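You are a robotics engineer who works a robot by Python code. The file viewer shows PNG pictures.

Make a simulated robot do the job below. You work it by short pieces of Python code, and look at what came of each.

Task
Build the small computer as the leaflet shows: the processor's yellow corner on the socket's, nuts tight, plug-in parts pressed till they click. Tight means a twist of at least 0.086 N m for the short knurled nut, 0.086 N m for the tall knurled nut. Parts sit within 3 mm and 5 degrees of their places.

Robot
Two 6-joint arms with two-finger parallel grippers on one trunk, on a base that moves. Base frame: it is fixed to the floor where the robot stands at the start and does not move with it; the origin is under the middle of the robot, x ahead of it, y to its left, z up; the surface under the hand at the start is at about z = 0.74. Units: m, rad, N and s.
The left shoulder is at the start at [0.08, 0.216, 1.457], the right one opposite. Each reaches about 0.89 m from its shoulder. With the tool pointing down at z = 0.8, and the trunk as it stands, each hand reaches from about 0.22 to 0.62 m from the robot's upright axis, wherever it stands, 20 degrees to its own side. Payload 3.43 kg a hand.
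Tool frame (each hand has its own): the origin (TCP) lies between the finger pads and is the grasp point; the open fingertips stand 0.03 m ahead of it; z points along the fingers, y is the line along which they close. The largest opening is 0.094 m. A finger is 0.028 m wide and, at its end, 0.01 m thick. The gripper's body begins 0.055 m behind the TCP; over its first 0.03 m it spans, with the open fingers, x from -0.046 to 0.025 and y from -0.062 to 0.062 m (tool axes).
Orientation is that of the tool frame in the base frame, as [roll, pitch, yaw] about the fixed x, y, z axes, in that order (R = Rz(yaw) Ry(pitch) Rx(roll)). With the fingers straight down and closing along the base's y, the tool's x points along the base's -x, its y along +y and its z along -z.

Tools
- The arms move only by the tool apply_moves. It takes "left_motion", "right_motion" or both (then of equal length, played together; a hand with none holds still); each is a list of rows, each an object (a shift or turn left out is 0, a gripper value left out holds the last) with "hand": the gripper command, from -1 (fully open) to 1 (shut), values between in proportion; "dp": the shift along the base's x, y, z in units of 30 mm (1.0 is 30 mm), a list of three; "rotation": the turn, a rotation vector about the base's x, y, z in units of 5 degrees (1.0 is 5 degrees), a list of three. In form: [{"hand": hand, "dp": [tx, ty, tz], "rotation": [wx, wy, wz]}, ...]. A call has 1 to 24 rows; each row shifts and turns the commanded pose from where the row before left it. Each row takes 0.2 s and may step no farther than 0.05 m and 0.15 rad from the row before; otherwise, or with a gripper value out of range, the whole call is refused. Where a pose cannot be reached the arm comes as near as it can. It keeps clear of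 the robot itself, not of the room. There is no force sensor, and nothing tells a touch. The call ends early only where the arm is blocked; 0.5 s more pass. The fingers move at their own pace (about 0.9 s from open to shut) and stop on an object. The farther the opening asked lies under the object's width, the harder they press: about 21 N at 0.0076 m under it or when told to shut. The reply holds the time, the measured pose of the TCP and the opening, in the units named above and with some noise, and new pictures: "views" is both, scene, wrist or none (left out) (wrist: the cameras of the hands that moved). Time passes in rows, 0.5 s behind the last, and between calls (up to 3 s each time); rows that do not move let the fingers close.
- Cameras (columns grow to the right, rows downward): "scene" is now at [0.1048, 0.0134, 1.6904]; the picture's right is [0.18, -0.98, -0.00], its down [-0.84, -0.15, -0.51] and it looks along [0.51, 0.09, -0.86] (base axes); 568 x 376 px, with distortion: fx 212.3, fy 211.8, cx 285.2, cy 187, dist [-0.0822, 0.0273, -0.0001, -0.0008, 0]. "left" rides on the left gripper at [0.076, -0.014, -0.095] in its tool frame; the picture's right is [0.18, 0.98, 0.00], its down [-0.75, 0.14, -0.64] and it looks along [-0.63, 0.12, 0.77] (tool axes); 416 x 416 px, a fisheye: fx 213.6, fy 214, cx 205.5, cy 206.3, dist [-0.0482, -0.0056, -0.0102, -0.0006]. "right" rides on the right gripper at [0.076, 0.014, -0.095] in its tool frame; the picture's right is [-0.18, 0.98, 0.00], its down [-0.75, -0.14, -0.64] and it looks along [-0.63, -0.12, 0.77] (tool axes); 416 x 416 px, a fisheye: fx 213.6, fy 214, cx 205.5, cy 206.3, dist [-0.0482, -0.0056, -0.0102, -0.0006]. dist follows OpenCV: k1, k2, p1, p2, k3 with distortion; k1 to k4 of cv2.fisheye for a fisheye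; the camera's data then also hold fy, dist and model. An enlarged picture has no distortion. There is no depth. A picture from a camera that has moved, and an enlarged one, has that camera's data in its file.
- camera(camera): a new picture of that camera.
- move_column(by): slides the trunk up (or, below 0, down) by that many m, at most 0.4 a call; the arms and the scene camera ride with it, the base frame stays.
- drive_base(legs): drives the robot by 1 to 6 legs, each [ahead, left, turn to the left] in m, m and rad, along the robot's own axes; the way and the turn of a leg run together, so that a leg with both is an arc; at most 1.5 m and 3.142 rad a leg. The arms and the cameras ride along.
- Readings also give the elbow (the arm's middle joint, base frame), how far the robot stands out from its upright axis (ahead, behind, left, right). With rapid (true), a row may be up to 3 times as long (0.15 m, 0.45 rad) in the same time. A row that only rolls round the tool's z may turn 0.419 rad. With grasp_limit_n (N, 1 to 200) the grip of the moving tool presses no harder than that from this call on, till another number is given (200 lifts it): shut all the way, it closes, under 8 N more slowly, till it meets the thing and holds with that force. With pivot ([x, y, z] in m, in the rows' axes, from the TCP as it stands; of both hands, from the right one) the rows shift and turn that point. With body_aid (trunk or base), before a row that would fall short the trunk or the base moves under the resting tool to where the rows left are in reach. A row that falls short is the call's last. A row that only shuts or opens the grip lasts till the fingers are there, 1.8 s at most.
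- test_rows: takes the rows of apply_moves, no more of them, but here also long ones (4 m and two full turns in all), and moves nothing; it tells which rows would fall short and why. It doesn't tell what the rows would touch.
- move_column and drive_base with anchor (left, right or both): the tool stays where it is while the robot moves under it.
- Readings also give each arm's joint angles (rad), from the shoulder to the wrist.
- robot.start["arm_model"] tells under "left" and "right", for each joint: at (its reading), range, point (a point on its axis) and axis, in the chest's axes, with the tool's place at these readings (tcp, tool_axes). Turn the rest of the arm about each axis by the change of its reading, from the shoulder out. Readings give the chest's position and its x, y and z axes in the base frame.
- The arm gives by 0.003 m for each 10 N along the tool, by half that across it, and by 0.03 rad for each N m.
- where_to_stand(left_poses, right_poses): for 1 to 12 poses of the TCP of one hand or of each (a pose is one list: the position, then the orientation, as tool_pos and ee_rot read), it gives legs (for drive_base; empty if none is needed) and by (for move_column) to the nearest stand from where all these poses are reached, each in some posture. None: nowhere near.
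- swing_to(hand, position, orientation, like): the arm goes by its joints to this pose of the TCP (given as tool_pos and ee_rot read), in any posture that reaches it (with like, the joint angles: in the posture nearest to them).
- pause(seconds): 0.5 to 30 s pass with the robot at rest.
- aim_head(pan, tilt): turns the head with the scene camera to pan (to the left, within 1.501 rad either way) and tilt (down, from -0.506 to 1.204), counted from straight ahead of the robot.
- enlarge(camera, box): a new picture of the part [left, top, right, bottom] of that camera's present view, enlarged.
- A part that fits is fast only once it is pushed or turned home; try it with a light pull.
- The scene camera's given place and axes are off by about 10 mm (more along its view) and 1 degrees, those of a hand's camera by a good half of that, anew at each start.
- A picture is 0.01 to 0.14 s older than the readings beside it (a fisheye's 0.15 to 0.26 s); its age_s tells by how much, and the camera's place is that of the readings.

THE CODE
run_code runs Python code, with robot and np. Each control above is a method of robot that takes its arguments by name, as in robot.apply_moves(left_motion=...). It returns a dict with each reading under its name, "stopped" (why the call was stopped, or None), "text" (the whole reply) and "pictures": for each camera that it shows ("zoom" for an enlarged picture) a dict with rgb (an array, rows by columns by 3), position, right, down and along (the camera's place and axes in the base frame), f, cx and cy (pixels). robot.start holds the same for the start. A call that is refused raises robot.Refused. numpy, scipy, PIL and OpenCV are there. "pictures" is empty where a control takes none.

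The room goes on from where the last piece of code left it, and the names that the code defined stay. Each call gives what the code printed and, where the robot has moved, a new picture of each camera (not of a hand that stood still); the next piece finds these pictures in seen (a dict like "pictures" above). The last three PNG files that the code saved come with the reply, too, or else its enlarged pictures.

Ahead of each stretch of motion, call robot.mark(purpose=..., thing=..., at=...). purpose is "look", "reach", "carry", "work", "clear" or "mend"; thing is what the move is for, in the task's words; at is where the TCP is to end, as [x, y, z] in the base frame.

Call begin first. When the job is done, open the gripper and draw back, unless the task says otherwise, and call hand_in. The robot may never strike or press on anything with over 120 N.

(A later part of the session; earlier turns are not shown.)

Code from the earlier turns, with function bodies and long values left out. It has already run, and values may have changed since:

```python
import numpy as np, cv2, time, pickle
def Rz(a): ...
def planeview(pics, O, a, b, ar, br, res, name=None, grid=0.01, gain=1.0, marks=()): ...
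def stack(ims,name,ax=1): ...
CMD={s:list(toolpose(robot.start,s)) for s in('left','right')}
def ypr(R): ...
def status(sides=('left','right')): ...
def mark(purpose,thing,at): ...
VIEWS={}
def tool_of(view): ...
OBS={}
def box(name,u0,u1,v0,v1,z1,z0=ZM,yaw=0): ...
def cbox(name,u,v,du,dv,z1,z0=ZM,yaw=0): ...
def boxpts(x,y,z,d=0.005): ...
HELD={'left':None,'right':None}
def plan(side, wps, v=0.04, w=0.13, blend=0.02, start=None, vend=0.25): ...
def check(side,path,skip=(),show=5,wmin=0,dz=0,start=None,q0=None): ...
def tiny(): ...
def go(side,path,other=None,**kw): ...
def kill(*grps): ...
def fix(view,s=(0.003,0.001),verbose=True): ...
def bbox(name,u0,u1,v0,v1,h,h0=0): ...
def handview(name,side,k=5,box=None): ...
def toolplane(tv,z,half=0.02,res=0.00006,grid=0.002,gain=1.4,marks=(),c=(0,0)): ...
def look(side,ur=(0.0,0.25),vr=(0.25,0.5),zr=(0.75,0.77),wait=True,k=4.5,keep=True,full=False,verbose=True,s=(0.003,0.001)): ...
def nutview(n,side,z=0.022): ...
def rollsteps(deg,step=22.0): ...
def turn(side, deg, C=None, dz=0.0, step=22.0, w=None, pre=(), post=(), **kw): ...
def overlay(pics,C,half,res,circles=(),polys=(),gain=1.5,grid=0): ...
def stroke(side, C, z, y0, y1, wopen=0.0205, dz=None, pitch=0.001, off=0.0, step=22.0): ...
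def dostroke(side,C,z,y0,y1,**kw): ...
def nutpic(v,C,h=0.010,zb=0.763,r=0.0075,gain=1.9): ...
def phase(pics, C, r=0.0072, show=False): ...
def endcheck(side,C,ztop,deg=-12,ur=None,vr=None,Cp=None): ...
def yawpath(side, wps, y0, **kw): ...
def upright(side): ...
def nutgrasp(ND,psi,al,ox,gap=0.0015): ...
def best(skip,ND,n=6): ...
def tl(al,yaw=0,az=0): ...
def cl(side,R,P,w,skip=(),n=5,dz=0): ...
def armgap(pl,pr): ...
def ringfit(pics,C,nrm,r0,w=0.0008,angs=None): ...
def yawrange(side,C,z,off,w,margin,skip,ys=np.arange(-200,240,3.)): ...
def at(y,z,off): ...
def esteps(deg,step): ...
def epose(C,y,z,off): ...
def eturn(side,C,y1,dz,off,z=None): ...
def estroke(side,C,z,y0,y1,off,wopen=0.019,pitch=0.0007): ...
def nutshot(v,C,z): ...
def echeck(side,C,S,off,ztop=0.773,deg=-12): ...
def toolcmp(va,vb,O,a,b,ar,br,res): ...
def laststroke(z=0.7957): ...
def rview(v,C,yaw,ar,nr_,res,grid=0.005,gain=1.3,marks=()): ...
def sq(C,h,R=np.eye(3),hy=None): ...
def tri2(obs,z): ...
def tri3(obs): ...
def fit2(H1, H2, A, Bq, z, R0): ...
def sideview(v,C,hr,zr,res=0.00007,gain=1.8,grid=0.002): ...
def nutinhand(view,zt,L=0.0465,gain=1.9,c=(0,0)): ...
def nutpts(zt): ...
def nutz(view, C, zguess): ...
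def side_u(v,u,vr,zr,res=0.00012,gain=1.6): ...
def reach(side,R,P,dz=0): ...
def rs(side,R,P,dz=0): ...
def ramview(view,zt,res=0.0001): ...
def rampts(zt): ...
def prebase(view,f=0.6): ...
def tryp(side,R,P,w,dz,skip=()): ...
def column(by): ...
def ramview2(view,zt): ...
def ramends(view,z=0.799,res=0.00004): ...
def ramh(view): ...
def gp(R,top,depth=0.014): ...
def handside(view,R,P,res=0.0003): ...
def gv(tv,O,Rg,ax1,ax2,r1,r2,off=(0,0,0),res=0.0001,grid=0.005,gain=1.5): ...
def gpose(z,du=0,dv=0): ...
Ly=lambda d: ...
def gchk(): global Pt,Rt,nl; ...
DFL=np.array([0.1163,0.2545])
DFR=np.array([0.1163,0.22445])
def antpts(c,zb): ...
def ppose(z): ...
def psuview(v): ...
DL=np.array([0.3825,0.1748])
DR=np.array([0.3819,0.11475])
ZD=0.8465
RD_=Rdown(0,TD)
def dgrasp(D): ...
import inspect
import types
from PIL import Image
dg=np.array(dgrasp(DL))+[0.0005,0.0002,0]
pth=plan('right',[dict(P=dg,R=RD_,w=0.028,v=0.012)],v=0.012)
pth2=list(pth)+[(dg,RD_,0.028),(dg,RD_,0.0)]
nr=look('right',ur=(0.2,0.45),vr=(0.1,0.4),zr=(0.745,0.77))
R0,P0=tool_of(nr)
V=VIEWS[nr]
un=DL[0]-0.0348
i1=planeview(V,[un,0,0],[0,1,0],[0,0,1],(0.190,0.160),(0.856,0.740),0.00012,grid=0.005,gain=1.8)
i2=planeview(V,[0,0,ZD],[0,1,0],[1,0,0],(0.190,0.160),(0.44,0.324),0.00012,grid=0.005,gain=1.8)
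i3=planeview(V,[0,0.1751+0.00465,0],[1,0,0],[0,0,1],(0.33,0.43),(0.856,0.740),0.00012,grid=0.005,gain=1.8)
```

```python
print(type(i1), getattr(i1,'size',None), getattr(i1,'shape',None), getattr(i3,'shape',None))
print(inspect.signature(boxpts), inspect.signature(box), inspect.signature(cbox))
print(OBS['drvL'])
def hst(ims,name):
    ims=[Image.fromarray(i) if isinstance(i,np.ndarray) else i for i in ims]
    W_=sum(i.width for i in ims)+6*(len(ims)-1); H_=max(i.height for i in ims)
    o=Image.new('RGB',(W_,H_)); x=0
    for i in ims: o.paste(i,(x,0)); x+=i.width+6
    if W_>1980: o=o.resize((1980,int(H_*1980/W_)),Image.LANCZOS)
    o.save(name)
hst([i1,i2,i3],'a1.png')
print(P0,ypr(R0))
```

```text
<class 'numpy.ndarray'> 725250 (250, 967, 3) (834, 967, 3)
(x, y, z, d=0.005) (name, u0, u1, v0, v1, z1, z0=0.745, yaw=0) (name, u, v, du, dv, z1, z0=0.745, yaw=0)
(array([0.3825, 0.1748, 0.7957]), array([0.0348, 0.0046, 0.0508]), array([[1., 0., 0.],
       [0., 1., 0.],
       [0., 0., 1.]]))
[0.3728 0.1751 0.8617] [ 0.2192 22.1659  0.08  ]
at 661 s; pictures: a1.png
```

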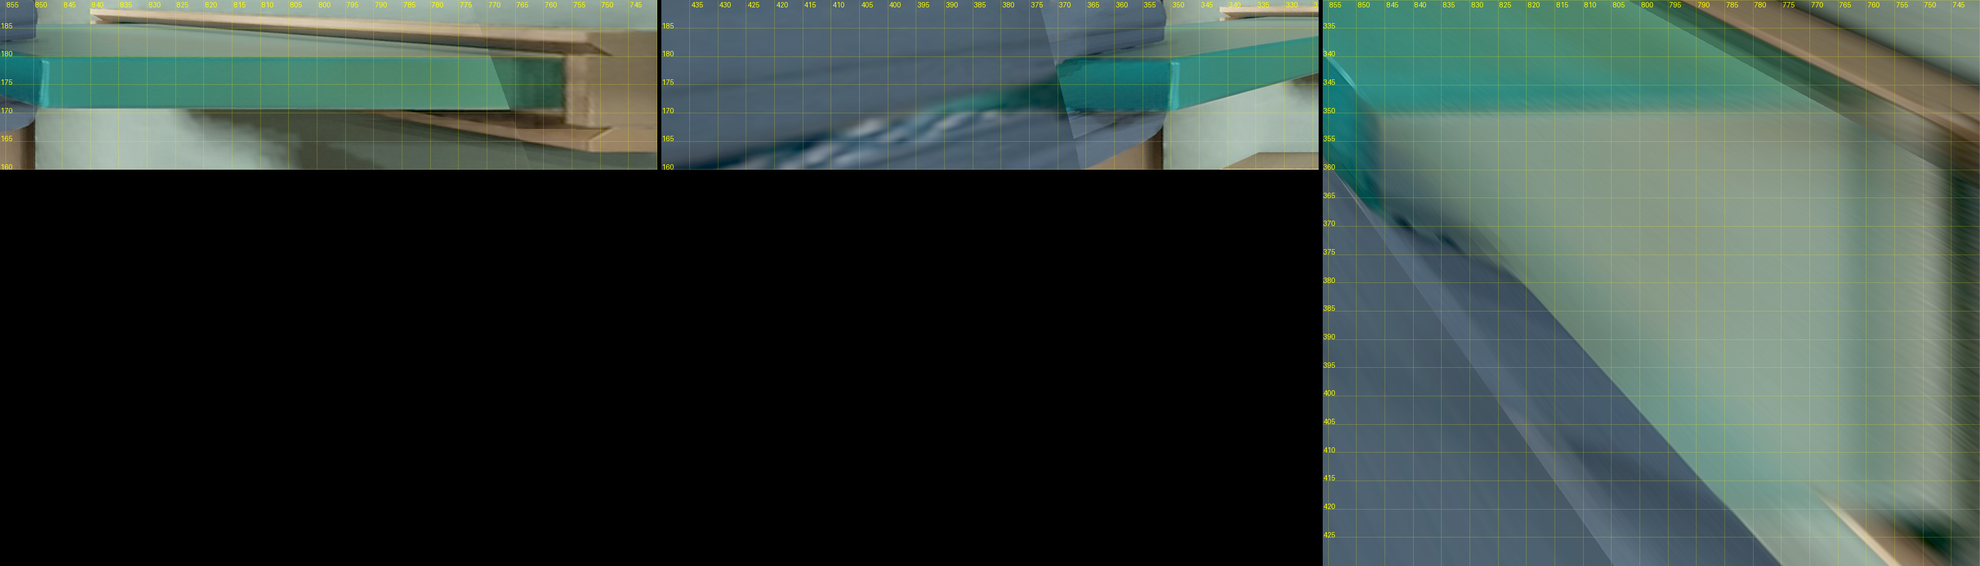

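```python
def drvpts(R0,P0,c,top):
    pts=boxpts((c[0]-0.0348,c[0]+0.0348),(c[1]-0.00465,c[1]+0.00465),(top-0.0997,top),0.005)
    return (pts-P0)@R0
HELD['right']=drvpts(R0,P0,(0.3838,0.1752),ZD)
oD=np.array([0.3838,0.1752,ZD-0.0997])-P0; print(oD)
sv=OBS.pop('drvL')
Rc,Pc=CMD['right']
hov=np.array([DFL[0],DFL[1],0.7815])-oD+[0.0011,0,0]
wps=[dict(P=Pc+[0,0,0.020],R=RD_,w=0.0,v=0.016,b=0.003),
     dict(P=Pc+[-0.003,0.002,0.043],R=RD_,w=0.0,v=0.025,b=0.015),
     dict(P=[0.325,0.2545,0.905],R=RD_,w=0.0,v=0.036,b=0.04),
     dict(P=[hov[0]+0.02,hov[1],0.904],R=RD_,w=0.0,v=0.036,b=0.015),
     dict(P=hov,R=RD_,w=0.0,v=0.02)]
pth=plan('right',wps)
print(len(pth),hov); print([np.round(p[0]*1000).astype(int).tolist() for p in pth])
print(check('right',pth,skip=('restL','table'),wmin=0.009,show=8))
print(check('right',pth[3:],wmin=0.009,show=8,start=[pth[2][1],pth[2][0]]) if False else '')
for k in ['blk1','blk2','blk3','blk4','rrF','rrB','rrG','pegL','pegT0','pegT1','nBR','frL']: print(k,np.round(OBS[k][0],3),np.round(OBS[k][0][2]+OBS[k][1][2],3))
tiny()
```

```text
[ 0.011   0.0001 -0.1149]
13 [0.1064 0.2544 0.8964]
[[374, 175, 868], [374, 175, 882], [368, 183, 904], [350, 213, 905], [328, 241, 905], [295, 254, 905], [259, 254, 905], [223, 254, 904], [187, 254, 904], [152, 254, 904], [124, 254, 902], [112, 254, 899], [106, 254, 896]]
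rows 13 unreached [] q end [-0.62 -0.07  0.    2.03 -0.22 -1.64  0.57] min q4 1.10 min q6 -1.65
 clear: ['held/frL 7.9@12', 'held/frR 18.1@12', 'held/pegL 23.3@8', 'held/nBR 27.9@10', 'held/tray 28.7@12', 'held/board 28.7@12', 'held/antR 33.0@8', 'held/rrF 34.6@7']
0.007862222262926766

blk1 [0.233 0.511 0.751] 0.757
blk2 [0.233 0.562 0.751] 0.757
blk3 [0.046 0.072 0.751] 0.757
blk4 [0.046 0.058 0.751] 0.757
rrF [0.297 0.301 0.75 ] 0.755
rrB [0.347 0.301 0.75 ] 0.755
rrG [0.422 0.3   0.752] 0.76
pegL [0.247 0.261 0.756] 0.766
pegT0 [0.247 0.37  0.756] 0.766
pegT1 [0.247 0.32  0.756] 0.766
nBR [0.183 0.29  0.759] 0.774
frL [0.116 0.254 0.759] 0.774
at 661 s; pictures: t.png
```

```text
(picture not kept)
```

```python
wps=[dict(P=Pc+[0,0,0.030],R=RD_,w=0.0,v=0.014,b=0.002),
     dict(P=Pc+[-0.006,0.004,0.043],R=RD_,w=0.0,v=0.02,b=0.008),
     dict(P=[0.325,0.2545,0.905],R=RD_,w=0.0,v=0.036,b=0.04),
     dict(P=[hov[0]+0.02,hov[1],0.904],R=RD_,w=0.0,v=0.036,b=0.015),
     dict(P=hov,R=RD_,w=0.0,v=0.016)]
pth=plan('right',wps)
print([np.round(p[0]*1000).astype(int).tolist() for p in pth])
c=check('right',pth,skip=('restL','table'),wmin=0.009,show=4)
if c>0.005:
    mark('carry','drive',hov)
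    go('right',pth)
    nr=look('right',ur=(0.0,0.25),vr=(0.12,0.45),zr=(0.745,0.77))
    Image.fromarray(robot.camera(camera='right')['pictures']['right']['rgb']).resize((1100,1100),Image.LANCZOS).save('a.png')
```

```text
[[374, 175, 868], [374, 175, 879], [373, 175, 893], [361, 191, 904], [344, 222, 905], [319, 247, 905], [284, 254, 905], [249, 254, 905], [213, 254, 904], [178, 254, 904], [142, 254, 904], [120, 254, 901], [111, 254, 898], [106, 254, 896]]
rows 14 unreached [] q end [-0.62 -0.07  0.    2.03 -0.22 -1.64  0.57] min q4 1.10 min q6 -1.65
 clear: ['held/frL 7.9@13', 'held/frR 18.1@13', 'held/pegL 23.3@9', 'held/nBR 27.9@11']
right P=[104.9 253.5 898.5] ypr=[ 0.2  22.12 -0.03] w=8.9 | meas-cmd mm [-1.6 -1.   2.1] deg [-0.03 -0.12  0.19] | q=[-0.62 -0.08  0.    2.04 -0.22 -1.64  0.57]
R185 n 12 inl 11 med mm 0.07 vs reading [-0.1  0.7  0.4  0.4  0.2  0. ] sd [0.18 0.2  0.15]
R185 P [105.7 253.8 896.8] ypr [ 0.26 22.15 -0.01] vis-cmd [-0.76 -0.66  0.37] [-0.01 -0.15  0.26]
at 665 s; pictures: scene, right, a.png
```

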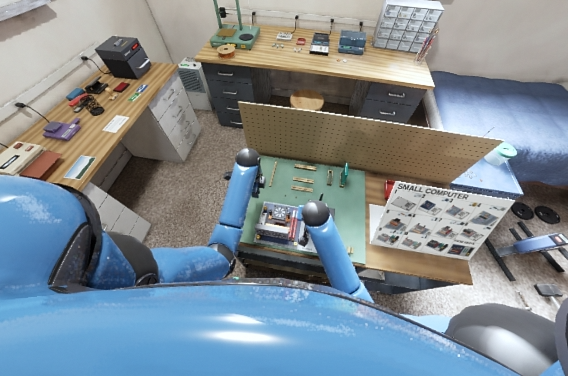

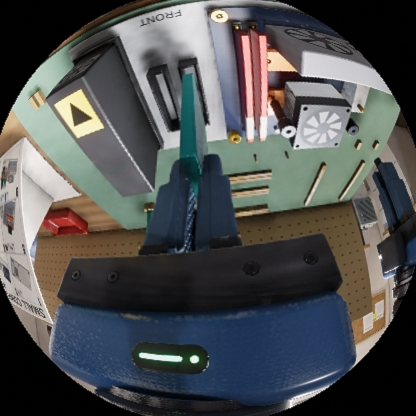

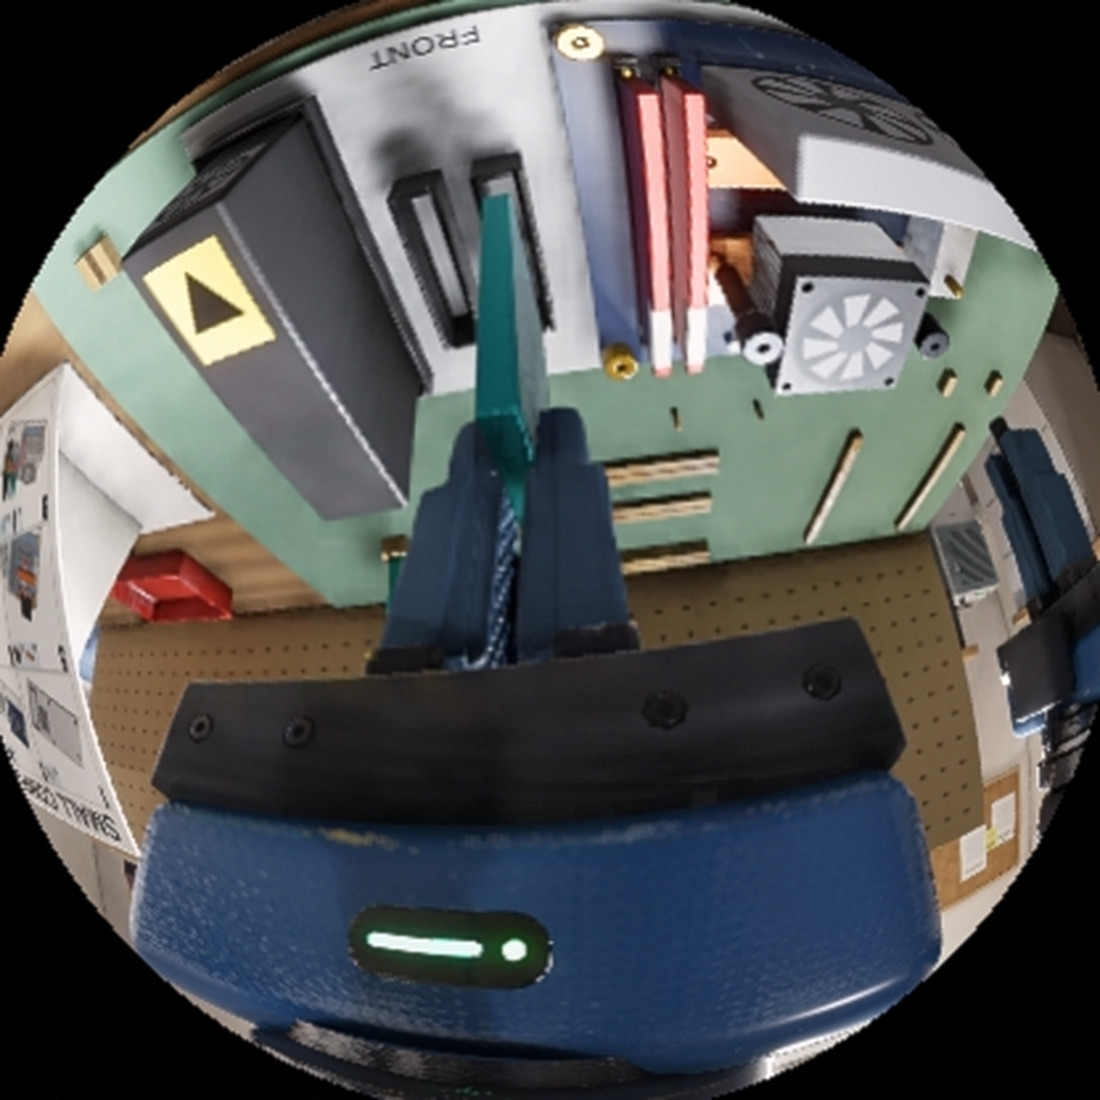

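```python
V=VIEWS[nr]; R1,P1=tool_of(nr); zb=P1[2]+oD[2]; print(zb, P1+R1@(R0.T@oD))
def top_(V,z,ur,vr,res=0.00008,gain=1.3,grid=0.002): return planeview(V,[0,0,z],[1,0,0],[0,1,0],(ur[1],ur[0]),(vr[1],vr[0]),res,grid=grid,gain=gain)
i1=top_(V,zb,(0.070,0.160),(0.238,0.270),res=0.00008,grid=0.005)
i2=top_(V,0.7735,(0.070,0.160),(0.238,0.270),res=0.00008,grid=0.005)
i3=top_(V,P1[2]-0.0152,(0.070,0.160),(0.238,0.270),res=0.00008,grid=0.005)
i4=planeview(V,[0.082,0,0],[0,0,1],[0,1,0],(0.89,0.76),(0.27,0.238),0.000115,grid=0.005,gain=1.3)
hst([i1,i2,i3,i4],'a1.png')
```

```text
0.7818717100690371 [0.1166 0.2537 0.7819]
at 665 s; pictures: a1.png
```

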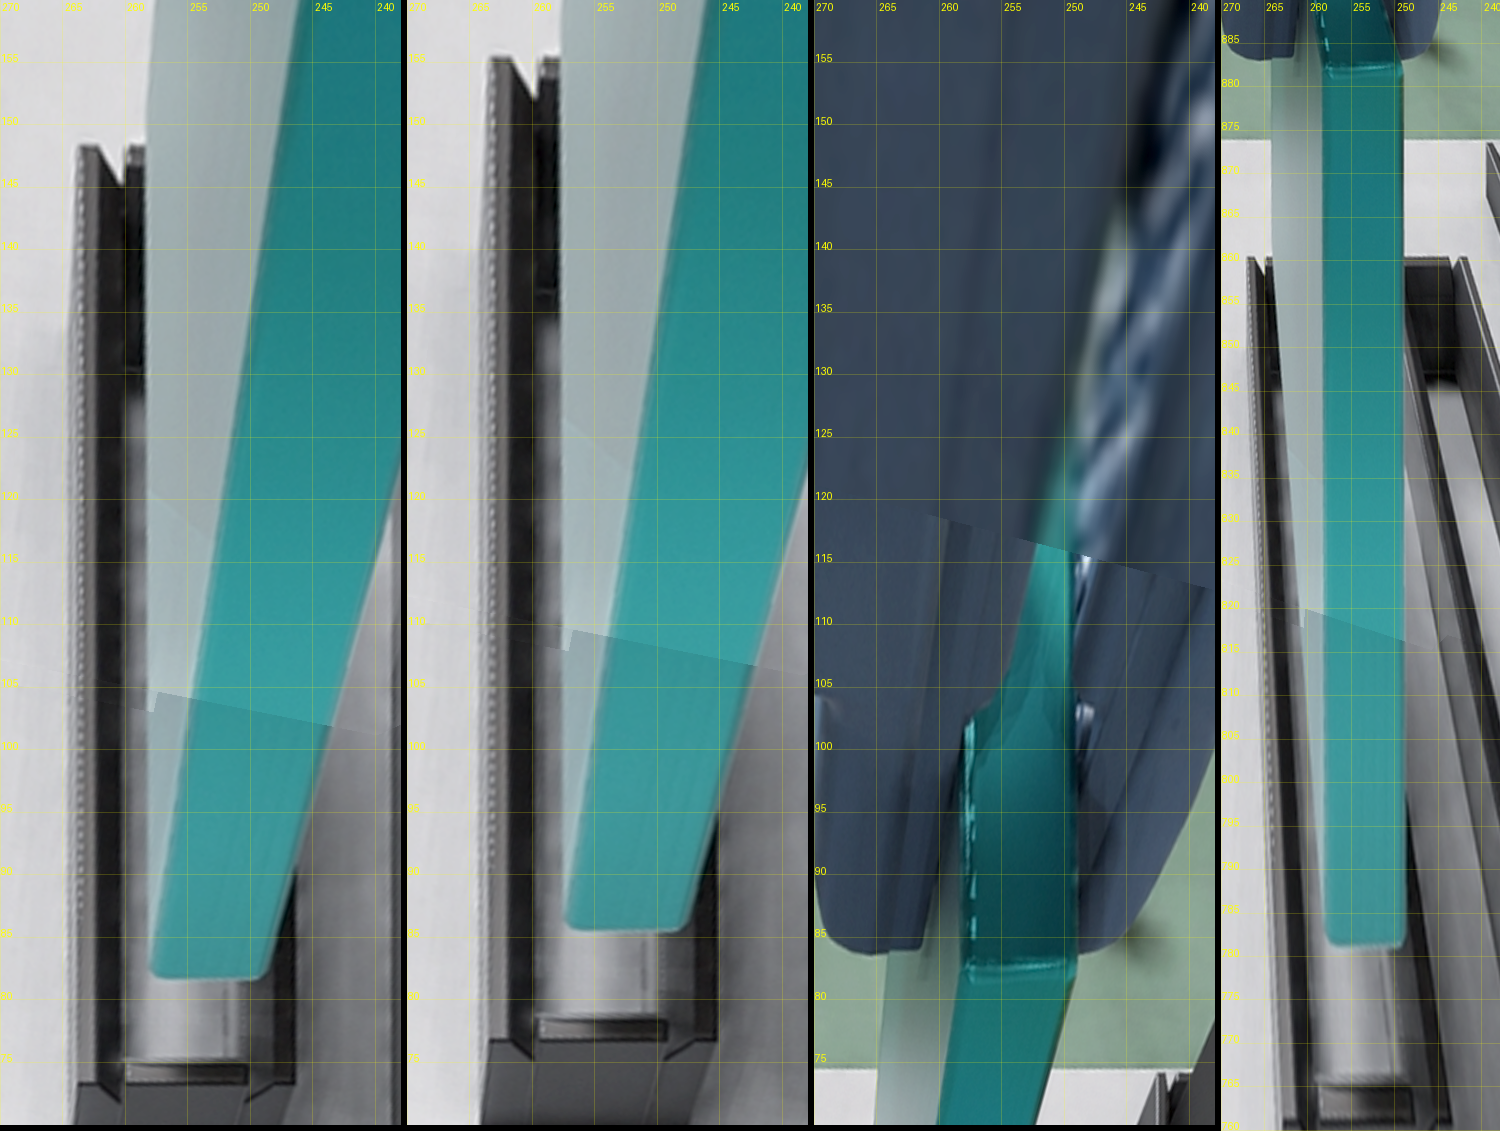

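```python
Rc,Pc=CMD['right']
Pt=Pc+[-0.0003,0.0009,0]
Rn=Rz(-0.15)@Rc if True else Rc
print(np.round(ypr(Rn),2))
zfl=Pc[2]-(zb-0.7527)
wps=[dict(P=Pt+[0,0,-0.005],R=Rn,w=0.0,v=0.004,b=0.001),
     dict(P=Pt+[0,0,-0.016],R=Rn,w=0.0,v=0.005,b=0.001),
     dict(P=[Pt[0],Pt[1],zfl-0.0008],R=Rn,w=0.0,v=0.006)]
pth=plan('right',wps)
print([np.round(p[0]*1000,1).tolist() for p in pth])
assert abs(ypr(Rn)[0]+0.15)<0.05
mark('carry','drive',pth[-1][0])
go('right',pth)
nr=look('right',ur=(0.0,0.25),vr=(0.12,0.45),zr=(0.745,0.77))
V=VIEWS[nr]; R1,P1=tool_of(nr); print('bottom',P1+R1@(R0.T@oD))
i1=top_(V,P1[2]-0.0152,(0.070,0.160),(0.238,0.270),res=0.00008,grid=0.005)
i2=top_(V,0.7735,(0.070,0.160),(0.238,0.270),res=0.00008,grid=0.005)
i4=planeview(V,[0.0815,0,0],[0,0,1],[0,1,0],(0.87,0.74),(0.27,0.238),0.000115,grid=0.005,gain=1.3)
hst([i1,i2,i4],'a1.png')
```

```text
[-0.15 22.    0.  ]
[[106.3, 254.7, 894.7], [106.2, 255.3, 891.7], [106.1, 255.3, 887.0], [106.1, 255.3, 882.2], [106.1, 255.3, 876.8], [106.1, 255.3, 871.7], [106.1, 255.3, 868.2], [106.1, 255.3, 866.5]]
right P=[106.  255.8 868. ] ypr=[-0.08 22.29 -0.15] w=8.9 | meas-cmd mm [-0.2  0.5  1.5] deg [-0.14 -0.29  0.01] | q=[-0.63 -0.1   0.    1.96 -0.23 -1.54  0.6 ]
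R186 n 11 inl 10 med mm 0.07 vs reading [-0.6  0.2  0.3 -0.3  0.8 -0.2] sd [0.16 0.18 0.14]
R186 P [105.3 255.2 868.1] ypr [-0.15 22.41 -0.09] vis-cmd [-0.84 -0.18  1.66] [-0.09 -0.41 -0.04]
bottom [0.1167 0.2548 0.7532]
at 667 s; pictures: scene, right, a1.png
```

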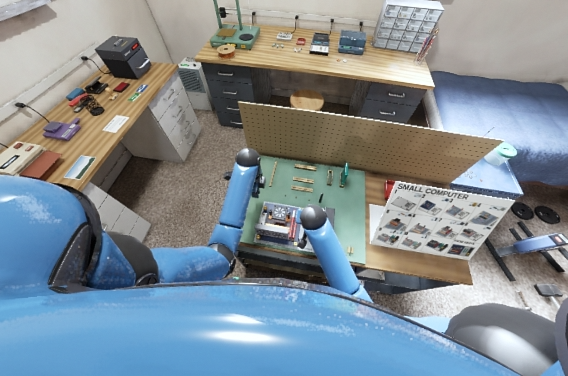

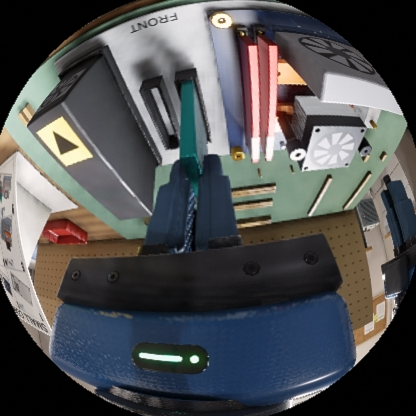

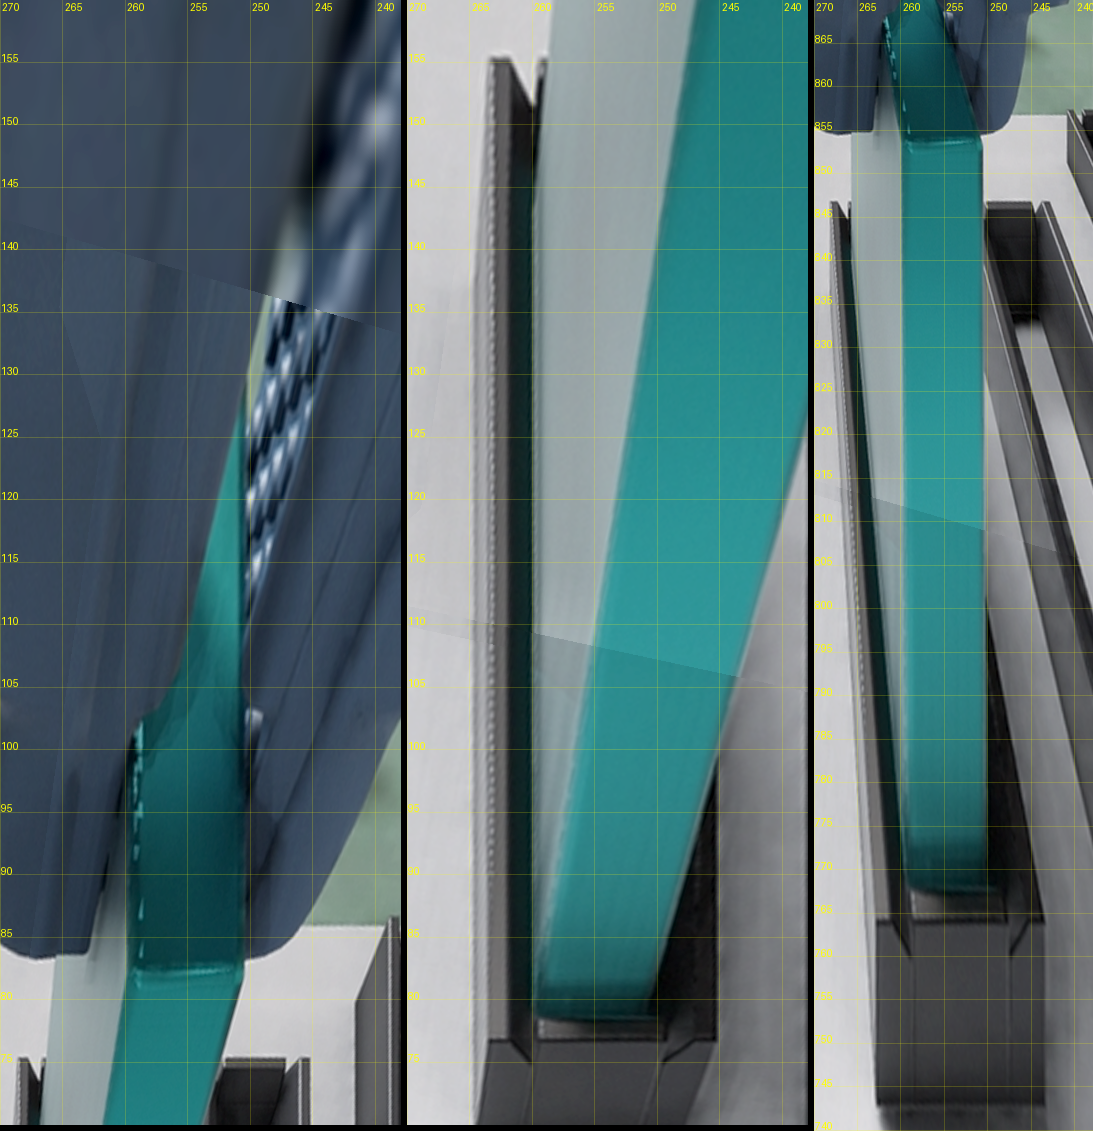

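```python
Rc,Pc=CMD['right']
Pp=Pc+[0,-0.0003,-0.005]
mark('work','drive',Pp)
go('right',[(Pc+[0,-0.0002,-0.0025],Rc,0.0),(Pp,Rc,0.0)])
nr=look('right',ur=(0.0,0.25),vr=(0.12,0.45),zr=(0.745,0.77))
V=VIEWS[nr]; R1,P1=tool_of(nr); print('bottom',P1+R1@(R0.T@oD))
i4b=planeview(V,[0.0815,0,0],[0,0,1],[0,1,0],(0.87,0.74),(0.27,0.238),0.000115,grid=0.005,gain=1.3)
hst([i4,i4b],'a1.png')
```

```text
right P=[105.8 254.7 867.3] ypr=[-0.08 22.4  -0.15] w=8.9 | meas-cmd mm [-0.3 -0.3  5.8] deg [-0.14 -0.4   0.01] | q=[-0.63 -0.1   0.    1.95 -0.23 -1.54  0.6 ]
R187 n 11 inl 10 med mm 0.09 vs reading [-0.   0.7  0.4  0.2  0.3 -0.4] sd [0.16 0.18 0.14]
R187 P [105.7 254.9 867.1] ypr [-0.19 22.51 -0.05] vis-cmd [-0.4  -0.15  5.59] [-0.05 -0.51 -0.06]
bottom [0.1174 0.2546 0.7522]
at 668 s; pictures: scene, a1.png
```

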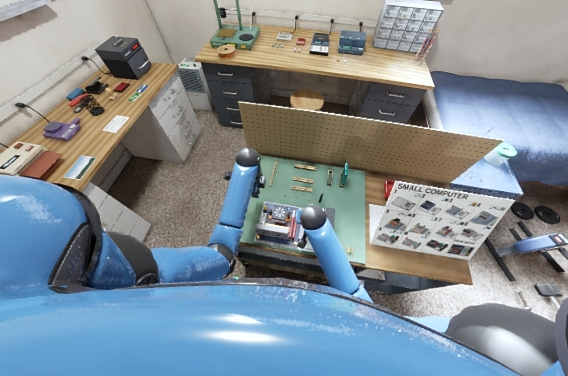

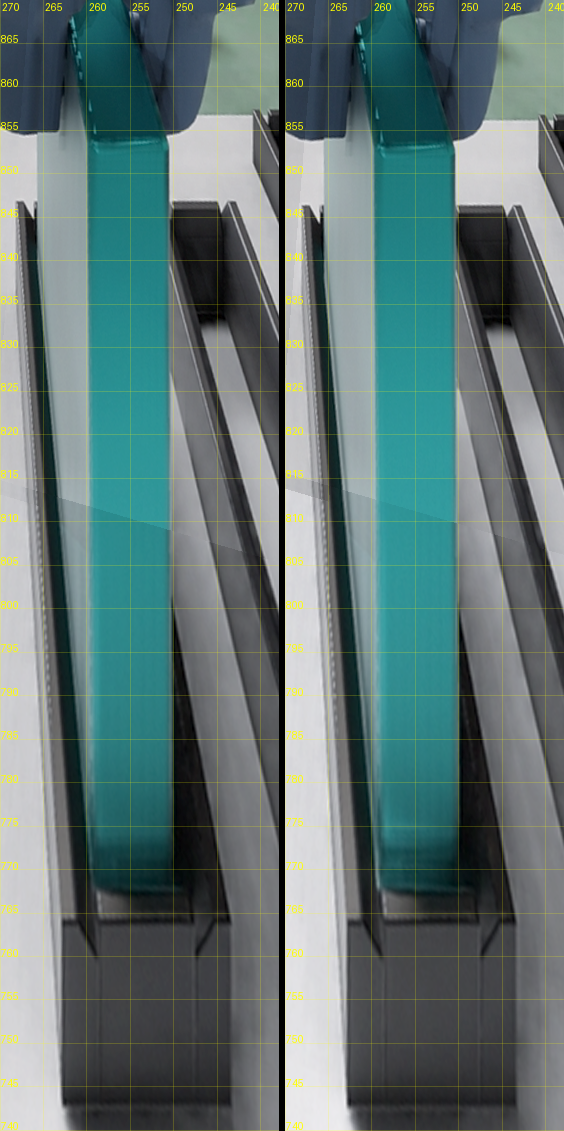

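```python
cbox('drvL',DFL[0],DFL[1],0.0348,0.00465,0.8527)
print(OBS['drvL'][0],OBS['drvL'][1])
HELD['right']=None
Rc,Pc=CMD['right']
Pn=np.array([Pc[0],0.2547,0.8665])
dg=np.array(dgrasp(DR))+[0.0011,0.0002,0]
pre=dg-RD_[:,2]*0.026
rel=[(Pn,Rc,0.0),(Pn,Rc,0.028)]
wps=[dict(P=Pn+[0,0,0.030],R=RD_,w=0.028,v=0.02,b=0.008),
     dict(P=Pn+[0.03,-0.012,0.040],R=RD_,w=0.028,v=0.035,b=0.02),
     dict(P=[0.33,dg[1]+0.003,0.903],R=RD_,w=0.028,v=0.042,b=0.03),
     dict(P=pre,R=RD_,w=0.028,v=0.025)]
pth=plan('right',wps,start=[Rc,Pn])
pth=[(p[0],p[1],0.028) for p in pth]
print([np.round(p[0]*1000).astype(int).tolist() for p in pth])
c=check('right',rel[1:]+pth,show=6)
tiny()
```

```text
[0.1163 0.2545 0.7989] [0.0174 0.0023 0.0539]
[[106, 255, 875], [106, 255, 890], [128, 246, 903], [159, 228, 906], [193, 206, 905], [226, 185, 905], [259, 164, 904], [292, 142, 904], [323, 123, 902], [346, 117, 895], [358, 115, 889], [364, 115, 885]]
rows 13 unreached [] q end [-0.09  0.48  0.    1.24 -0.03 -1.34  0.09] min q4 1.24 min q6 -1.64
 clear: ['f-/drvR 10.9@12', 'f+/drvR 11.2@12', 'f-/drvL 11.5@0', 'f+/drvL 11.8@0', 'f-/psu 36.7@0', 'f+/ram1 40.4@0']
at 668 s; pictures: t.png
```

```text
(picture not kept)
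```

```python
cbox('drvL',DFL[0],DFL[1],0.0696,0.0093,0.8527)
wps=[dict(P=Pn+[0,0,0.032],R=RD_,w=0.028,v=0.02,b=0.004),
     dict(P=Pn+[0.03,-0.006,0.040],R=RD_,w=0.028,v=0.03,b=0.02),
     dict(P=[0.33,dg[1]+0.003,0.903],R=RD_,w=0.028,v=0.042,b=0.03),
     dict(P=pre,R=RD_,w=0.028,v=0.025)]
pth=plan('right',wps,start=[Rc,Pn])
pth=[(p[0],p[1],0.028) for p in pth]
print([np.round(p[0]*1000).astype(int).tolist() for p in pth])
c=check('right',rel[1:]+pth,show=6)
if c>0.007:
    mark('clear','drive',Pn+[0,0,0.032])
    go('right',rel)
    mark('reach','drive',pre)
    go('right',pth)
    nr=look('right',ur=(0.2,0.45),vr=(0.05,0.4),zr=(0.745,0.77))
    V=VIEWS[nr]
    i1=top_(V,ZD,(0.335,0.43),(0.095,0.135),res=0.0001,grid=0.005,gain=1.8)
    i4=planeview(V,[0.348,0,0],[0,0,1],[0,1,0],(0.86,0.745),(0.135,0.095),0.00012,grid=0.005,gain=1.8)
    hst([i1,i4],'a1.png')
```

```text
[[106, 255, 875], [106, 255, 891], [124, 251, 903], [155, 236, 906], [188, 213, 906], [222, 191, 905], [256, 168, 904], [290, 145, 904], [322, 124, 903], [345, 117, 895], [358, 116, 889], [364, 115, 885]]
rows 13 unreached [] q end [-0.09  0.48  0.    1.24 -0.03 -1.34  0.09] min q4 1.24 min q6 -1.65
 clear: ['f-/drvL 9.1@0', 'f+/drvL 9.5@0', 'f-/drvR 10.9@12', 'f+/drvR 11.2@12', 'f-/psu 36.7@0', 'f+/ram1 40.4@0']
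right P=[105.5 253.9 865.7] ypr=[-0.03 22.06 -0.15] w=27.5 | meas-cmd mm [-0.6 -0.8 -0.8] deg [-0.14 -0.06  0.07] | q=[-0.63 -0.1   0.    1.95 -0.23 -1.54  0.6 ]
right P=[363.9 114.6 885.2] ypr=[ 0.37 22.06 -0.26] w=27.5 | meas-cmd mm [-0.4 -0.3 -0.2] deg [-0.24 -0.06  0.28] | q=[-0.09  0.48  0.    1.26 -0.04 -1.35  0.08]
R188 n 1 inl 1 med mm 0.29 vs reading [ 0.3  0.1  0.3 -0.1 -0.4  0.2] sd [0.5  0.45 0.5 ]
R188 P [364.4 114.9 885. ] ypr [ 0.41 22.07 -0.18] vis-cmd [ 0.16 -0.01 -0.45] [-0.17 -0.07  0.34]
at 672 s; pictures: scene, right, a1.png
```

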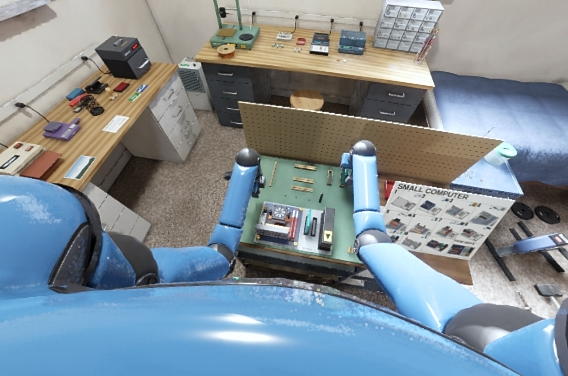

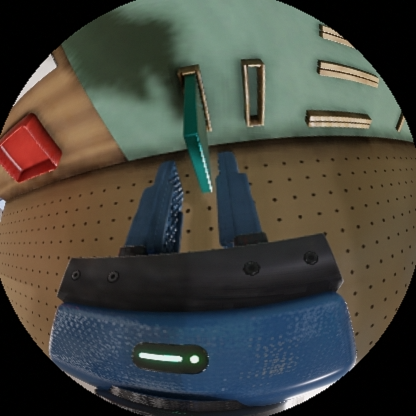

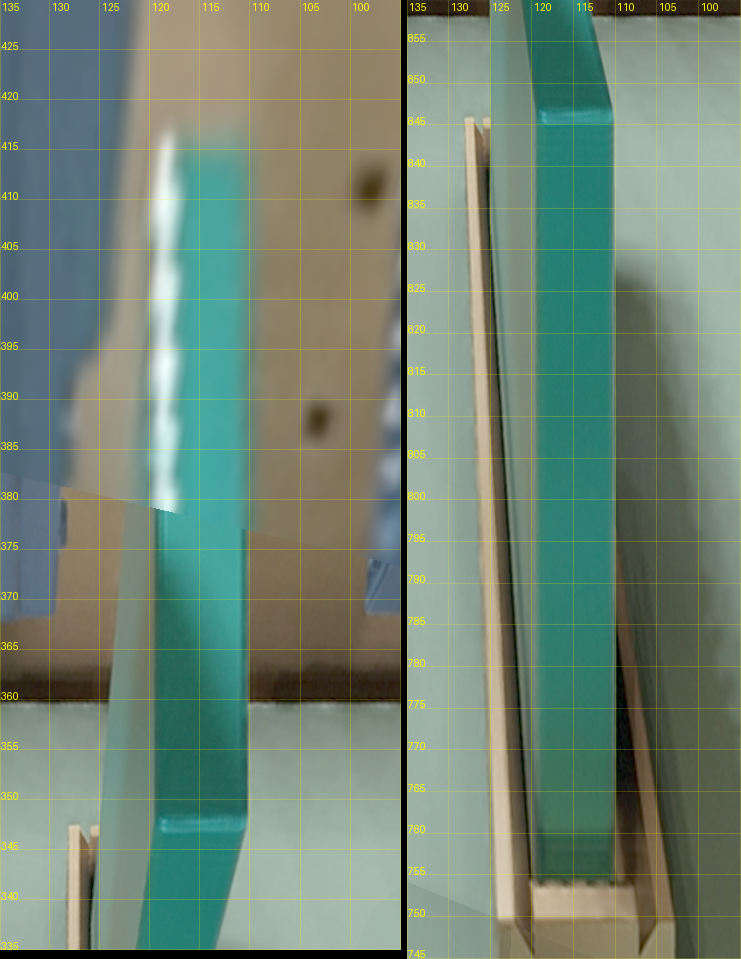

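```python
Rg=Rz(-0.25)@RD_
dg=np.array([0.3725,0.1148,0.8613])
pth=plan('right',[dict(P=dg,R=Rg,w=0.028,v=0.012)],v=0.012)
mark('reach','drive',dg)
go('right',list(pth)+[(dg,Rg,0.028),(dg,Rg,0.0)])
nr=look('right',ur=(0.2,0.45),vr=(0.05,0.4),zr=(0.745,0.77))
V=VIEWS[nr]; R0,P0=tool_of(nr)
i1=top_(V,ZD,(0.335,0.38),(0.095,0.135),res=0.0001,grid=0.005,gain=1.8)
i4=planeview(V,[0.3473,0,0],[0,0,1],[0,1,0],(0.86,0.745),(0.135,0.095),0.00012,grid=0.005,gain=1.8)
hst([i1,i4],'a1.png')
```

```text
right P=[371.4 115.9 861.1] ypr=[-0.14 22.   -0.03] w=9.0 | meas-cmd mm [-1.1  1.1 -0.2] deg [-0.03 -0.    0.1 ] | q=[-0.09  0.5   0.    1.14 -0.04 -1.26  0.1 ]
R189 n 1 inl 1 med mm 0.20 vs reading [ 0.1 -0.2  0.3 -0.2 -0.2 -0.1] sd [0.5  0.45 0.48]
R189 P [371.7 115.2 861.3] ypr [-0.12 22.07 -0.09] vis-cmd [-0.79  0.44  0.05] [-0.09 -0.07  0.1 ]
at 675 s; pictures: scene, right, a1.png
```

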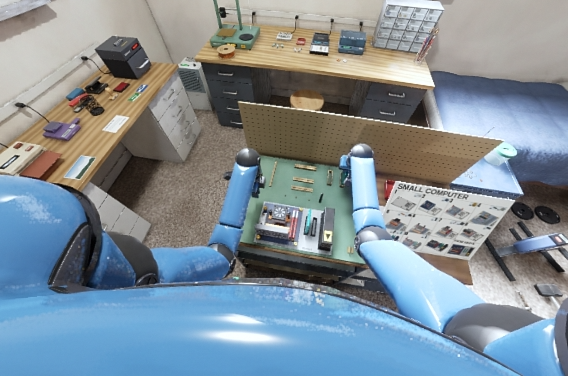

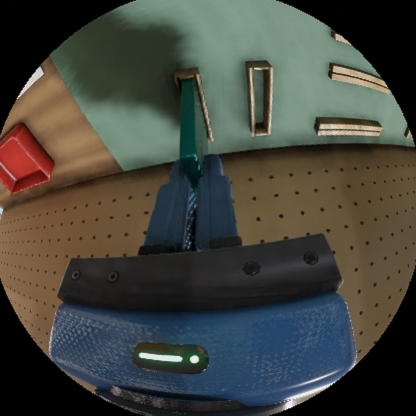

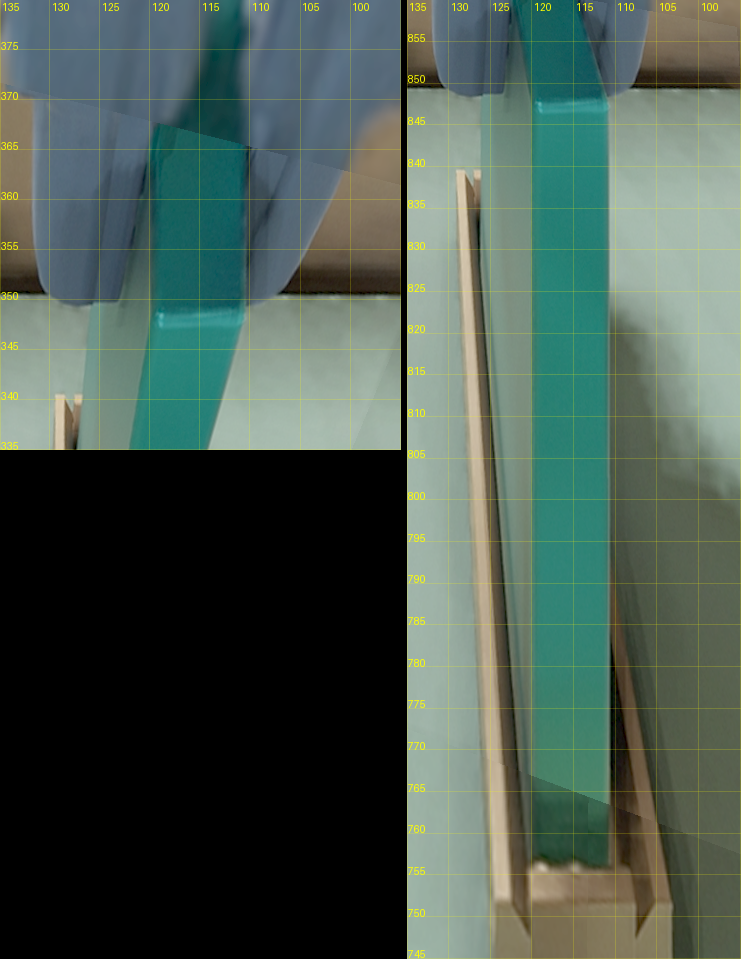

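```python
HELD['right']=drvpts(R0,P0,(0.3828,0.1151),ZD)
oD=np.array([0.3828,0.1151,ZD-0.0997])-P0; print(oD)
OBS.pop('drvR',None)
Rc,Pc=CMD['right']
hov=np.array([DFR[0]-0.0003,DFR[1]+0.0004,0.7815])-oD+[0.0007,0,0]
wps=[dict(P=Pc+[0,0,0.030],R=Rg,w=0.0,v=0.014,b=0.002),
     dict(P=Pc+[-0.004,0.006,0.043],R=Rg,w=0.0,v=0.02,b=0.008),
     dict(P=[0.335,0.234,0.905],R=Rg,w=0.0,v=0.036,b=0.035),
     dict(P=[0.200,0.234,0.904],R=Rg,w=0.0,v=0.034,b=0.02),
     dict(P=[0.150,hov[1],0.904],R=Rg,w=0.0,v=0.028,b=0.015),
     dict(P=hov,R=Rg,w=0.0,v=0.018)]
pth=plan('right',wps)
print([np.round(p[0]*1000).astype(int).tolist() for p in pth])
c=check('right',pth,skip=('restR','table'),wmin=0.009,show=8)
if c>0.005:
    mark('carry','drive',hov)
    go('right',pth)
    nr=look('right',ur=(0.0,0.25),vr=(0.12,0.45),zr=(0.745,0.77))
    V=VIEWS[nr]; R1,P1=tool_of(nr); B=P1+R1@(R0.T@oD); zb=B[2]; print(B)
    i1=top_(V,zb,(0.070,0.160),(0.208,0.240),res=0.00008,grid=0.005)
    i2=top_(V,0.7735,(0.070,0.160),(0.208,0.240),res=0.00008,grid=0.005)
    i4=planeview(V,[B[0]-0.0348,0,0],[0,0,1],[0,1,0],(0.89,0.76),(0.24,0.208),0.000115,grid=0.005,gain=1.3)
    hst([i1,i2,i4],'a1.png')
else: tiny()
```

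```text
[ 0.0111 -0.0001 -0.1145]
[[372, 115, 867], [372, 115, 878], [372, 115, 891], [366, 129, 904], [356, 162, 905], [347, 195, 905], [331, 223, 905], [301, 234, 905], [269, 234, 905], [237, 234, 904], [206, 234, 904], [179, 230, 904], [155, 226, 904], [136, 225, 901], [121, 225, 899], [111, 225, 897], [106, 225, 896]]
rows 17 unreached [] q end [-0.55 -0.12  0.    2.07 -0.2  -1.62  0.51] min q4 1.15 min q6 -1.63
 clear: ['held/frR 7.9@16', 'held/antR 10.9@11', 'f+/drvL 14.6@16', 'held/drvL 15.4@11', 'held/frL 17.4@16', 'held/frP 25.2@16', 'held/psu 26.2@14', 'held/restL 28.0@4']
right P=[104.4 225.4 896.5] ypr=[-0.14 22.   -0.03] w=9.0 | meas-cmd mm [-1.2  0.4  0.5] deg [-0.03 -0.    0.1 ] | q=[-0.55 -0.12  0.    2.08 -0.2  -1.62  0.51]
R190 n 11 inl 10 med mm 0.10 vs reading [ 0.1  0.   0.  -0.3  0.3  0.6] sd [0.19 0.21 0.16]
R190 P [105.  225.3 896. ] ypr [-0.12 21.95 -0.09] vis-cmd [-0.61  0.31 -0.05] [-0.08  0.05  0.1 ]
[0.1158 0.2252 0.7814]
at 679 s; pictures: scene, right, a1.png
```

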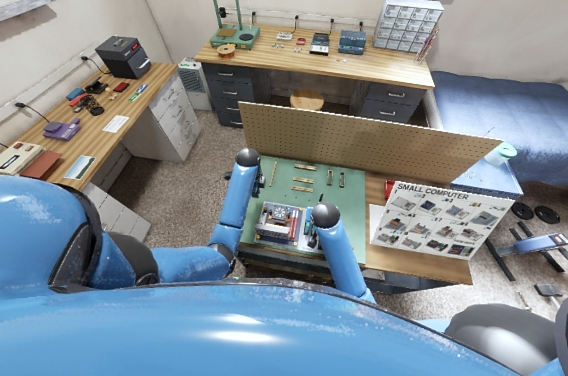

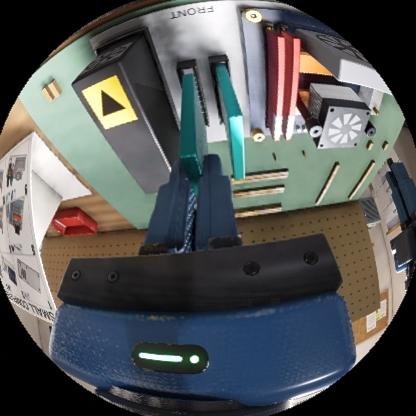

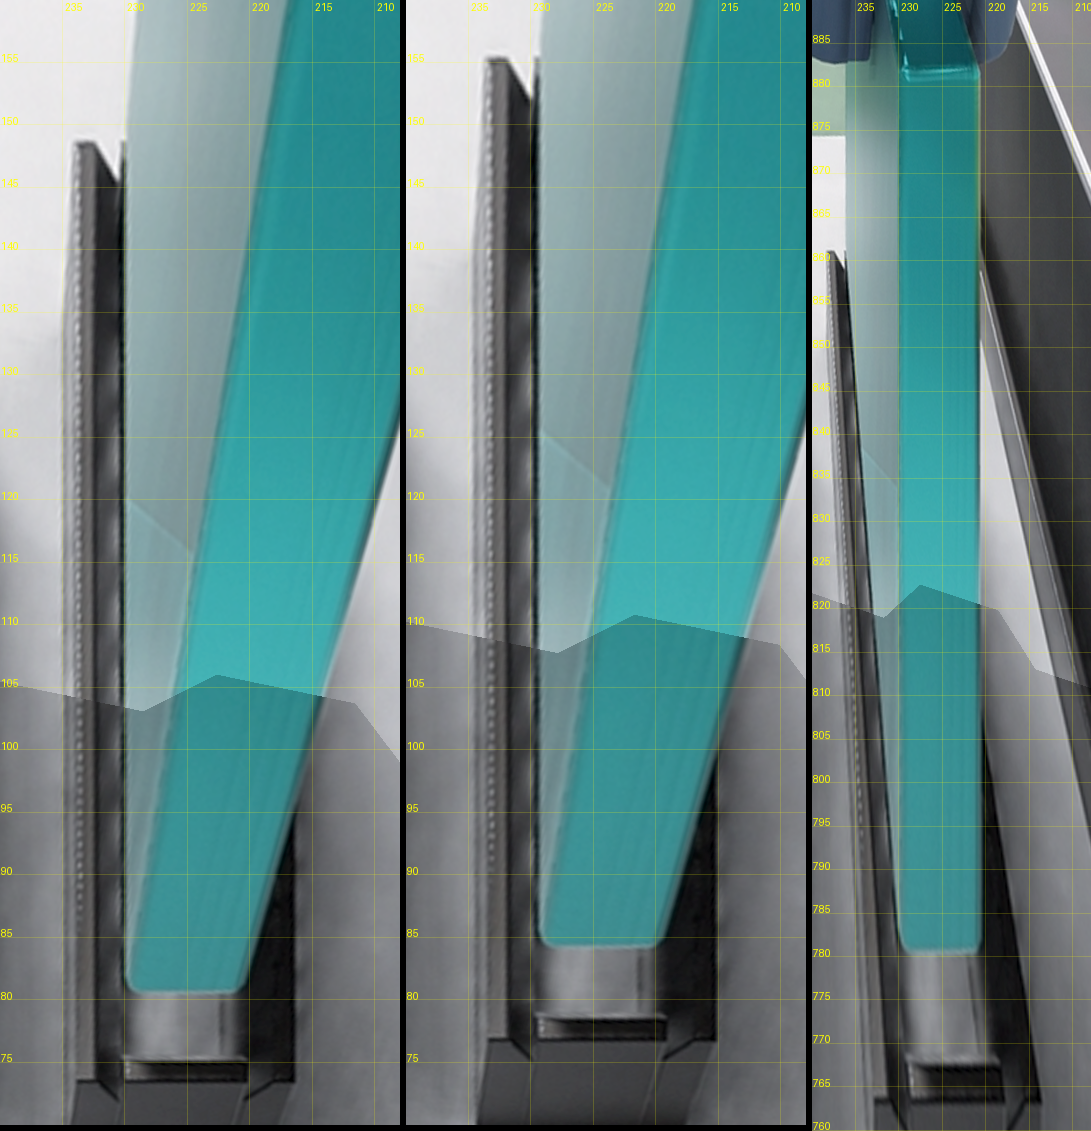

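```python
Rc,Pc=CMD['right']
Pt=Pc+[0.0005,-0.0007,0]
zfl=Pc[2]-(zb-0.7527)
wps=[dict(P=Pt+[0,0,-0.005],R=Rc,w=0.0,v=0.004,b=0.001),
     dict(P=Pt+[0,0,-0.016],R=Rc,w=0.0,v=0.005,b=0.001),
     dict(P=[Pt[0],Pt[1],zfl-0.004],R=Rc,w=0.0,v=0.005)]
pth=plan('right',wps)
print([np.round(p[0]*1000,1).tolist() for p in pth])
mark('carry','drive',pth[-1][0])
go('right',pth)
nr=look('right',ur=(0.0,0.25),vr=(0.12,0.45),zr=(0.745,0.77))
V=VIEWS[nr]; R1,P1=tool_of(nr); print('bottom',P1+R1@(R0.T@oD))
i2=top_(V,0.8527,(0.070,0.160),(0.208,0.268),res=0.0001,grid=0.005)
i4=planeview(V,[0.0815,0,0],[0,0,1],[0,1,0],(0.87,0.74),(0.268,0.208),0.000125,grid=0.005,gain=1.3)
hst([i2,i4],'a1.png')
```

```text
[[105.8, 224.8, 894.3], [106.1, 224.3, 891.2], [106.1, 224.3, 886.5], [106.1, 224.3, 881.7], [106.1, 224.3, 876.9], [106.1, 224.3, 872.0], [106.1, 224.3, 867.7], [106.1, 224.3, 864.8], [106.1, 224.3, 863.3]]
Traceback (most recent call last):
  File "code247", line 9, in <module>
    mark('carry','drive',pth[-1][0])
    ~~~~^^^^^^^^^^^^^^^^^^^^^^^^^^^^
TypeError: 'numpy.ndarray' object is not callable
at 679 s; pictures: none, as the robot has not moved
```

```python
print(type(mark))
import dis
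if callable(mark): dis.dis(mark)
def names(c):
    s=set(c.co_names)
    for k in c.co_consts:
        if isinstance(k,types.CodeType): s|=names(k)
    return s
fns={k:v for k,v in globals().items() if isinstance(v,types.FunctionType)}
for nm in ['B','V','c','p','q','a','b','im','r','i1','i2','i3','i4','R0','P0','R1','P1','un','sv','oD','hov','wps','zb','Rn','Pt','zfl','Pp','Pn','pre','rel','Rg','Rc','Pc','dg','W_','H_','top_','hst','drvpts','f','n','k','names','fns','pth','pth2','nr']:
    us=[k for k,v in fns.items() if nm in names(v.__code__) and any(i.opname=='LOAD_GLOBAL' and i.argval==nm for cc in [v.__code__]+[x for x in v.__code__.co_consts if isinstance(x,types.CodeType)] for i in dis.get_instructions(cc))]
    if us: print(nm,us)
tiny()
```

```text
<class 'function'>
  20           RESUME                   0
               LOAD_GLOBAL              0 (robot)
               LOAD_ATTR                3 (mark + NULL|self)
               LOAD_FAST_LOAD_FAST      1 (purpose, thing)
               LOAD_GLOBAL              5 (B + NULL)
               LOAD_FAST                2 (at)
               CALL                     1
               GET_ITER
               LOAD_FAST_AND_CLEAR      3 (x)
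               SWAP                     2
       L1:     BUILD_LIST               0
               SWAP                     2
               GET_ITER
       L2:     FOR_ITER                14 (to L3)
               STORE_FAST               3 (x)
               LOAD_GLOBAL              7 (float + NULL)
               LOAD_FAST                3 (x)
               CALL                     1
               LIST_APPEND              2
               JUMP_BACKWARD           16 (to L2)
       L3:     END_FOR
               POP_TOP
       L4:     SWAP                     2
               STORE_FAST               3 (x)
               LOAD_CONST               1 (('purpose', 'thing', 'at'))
               CALL_KW                  3
               POP_TOP
               RETURN_CONST             0 (None)

  --   L5:     SWAP                     2
               POP_TOP

  20           SWAP                     2
               STORE_FAST               3 (x)
               RERAISE                  0
ExceptionTable:
  L1 to L4 -> L5 [6]
B ['mark']
R0 ['add']
Pt ['gchk']
names ['names']
at 679 s; pictures: t.png
```

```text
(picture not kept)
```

```python
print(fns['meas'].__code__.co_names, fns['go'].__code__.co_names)
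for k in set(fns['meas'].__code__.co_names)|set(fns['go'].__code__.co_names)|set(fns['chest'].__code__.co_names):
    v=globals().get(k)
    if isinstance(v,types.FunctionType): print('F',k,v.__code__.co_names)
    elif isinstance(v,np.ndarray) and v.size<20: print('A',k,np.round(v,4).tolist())
print([k for k,v in fns.items() if len(k)<=3])
tiny()
```

```text
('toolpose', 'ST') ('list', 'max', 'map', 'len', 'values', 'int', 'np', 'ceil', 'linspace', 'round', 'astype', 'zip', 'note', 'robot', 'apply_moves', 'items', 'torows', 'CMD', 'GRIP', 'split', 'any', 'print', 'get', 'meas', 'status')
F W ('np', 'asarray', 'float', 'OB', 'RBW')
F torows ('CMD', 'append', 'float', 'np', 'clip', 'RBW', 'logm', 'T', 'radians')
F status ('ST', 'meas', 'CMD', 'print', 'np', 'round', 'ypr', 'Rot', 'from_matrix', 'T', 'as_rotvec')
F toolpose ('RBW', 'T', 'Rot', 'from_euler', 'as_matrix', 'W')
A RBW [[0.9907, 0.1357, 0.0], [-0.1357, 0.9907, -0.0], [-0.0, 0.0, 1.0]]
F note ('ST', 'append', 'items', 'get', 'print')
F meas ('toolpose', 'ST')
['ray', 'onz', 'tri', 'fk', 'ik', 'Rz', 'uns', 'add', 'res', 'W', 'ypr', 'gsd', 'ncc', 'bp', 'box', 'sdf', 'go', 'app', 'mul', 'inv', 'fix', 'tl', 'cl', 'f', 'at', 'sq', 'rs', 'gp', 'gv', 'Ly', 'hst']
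at 679 s; pictures: t.png
```

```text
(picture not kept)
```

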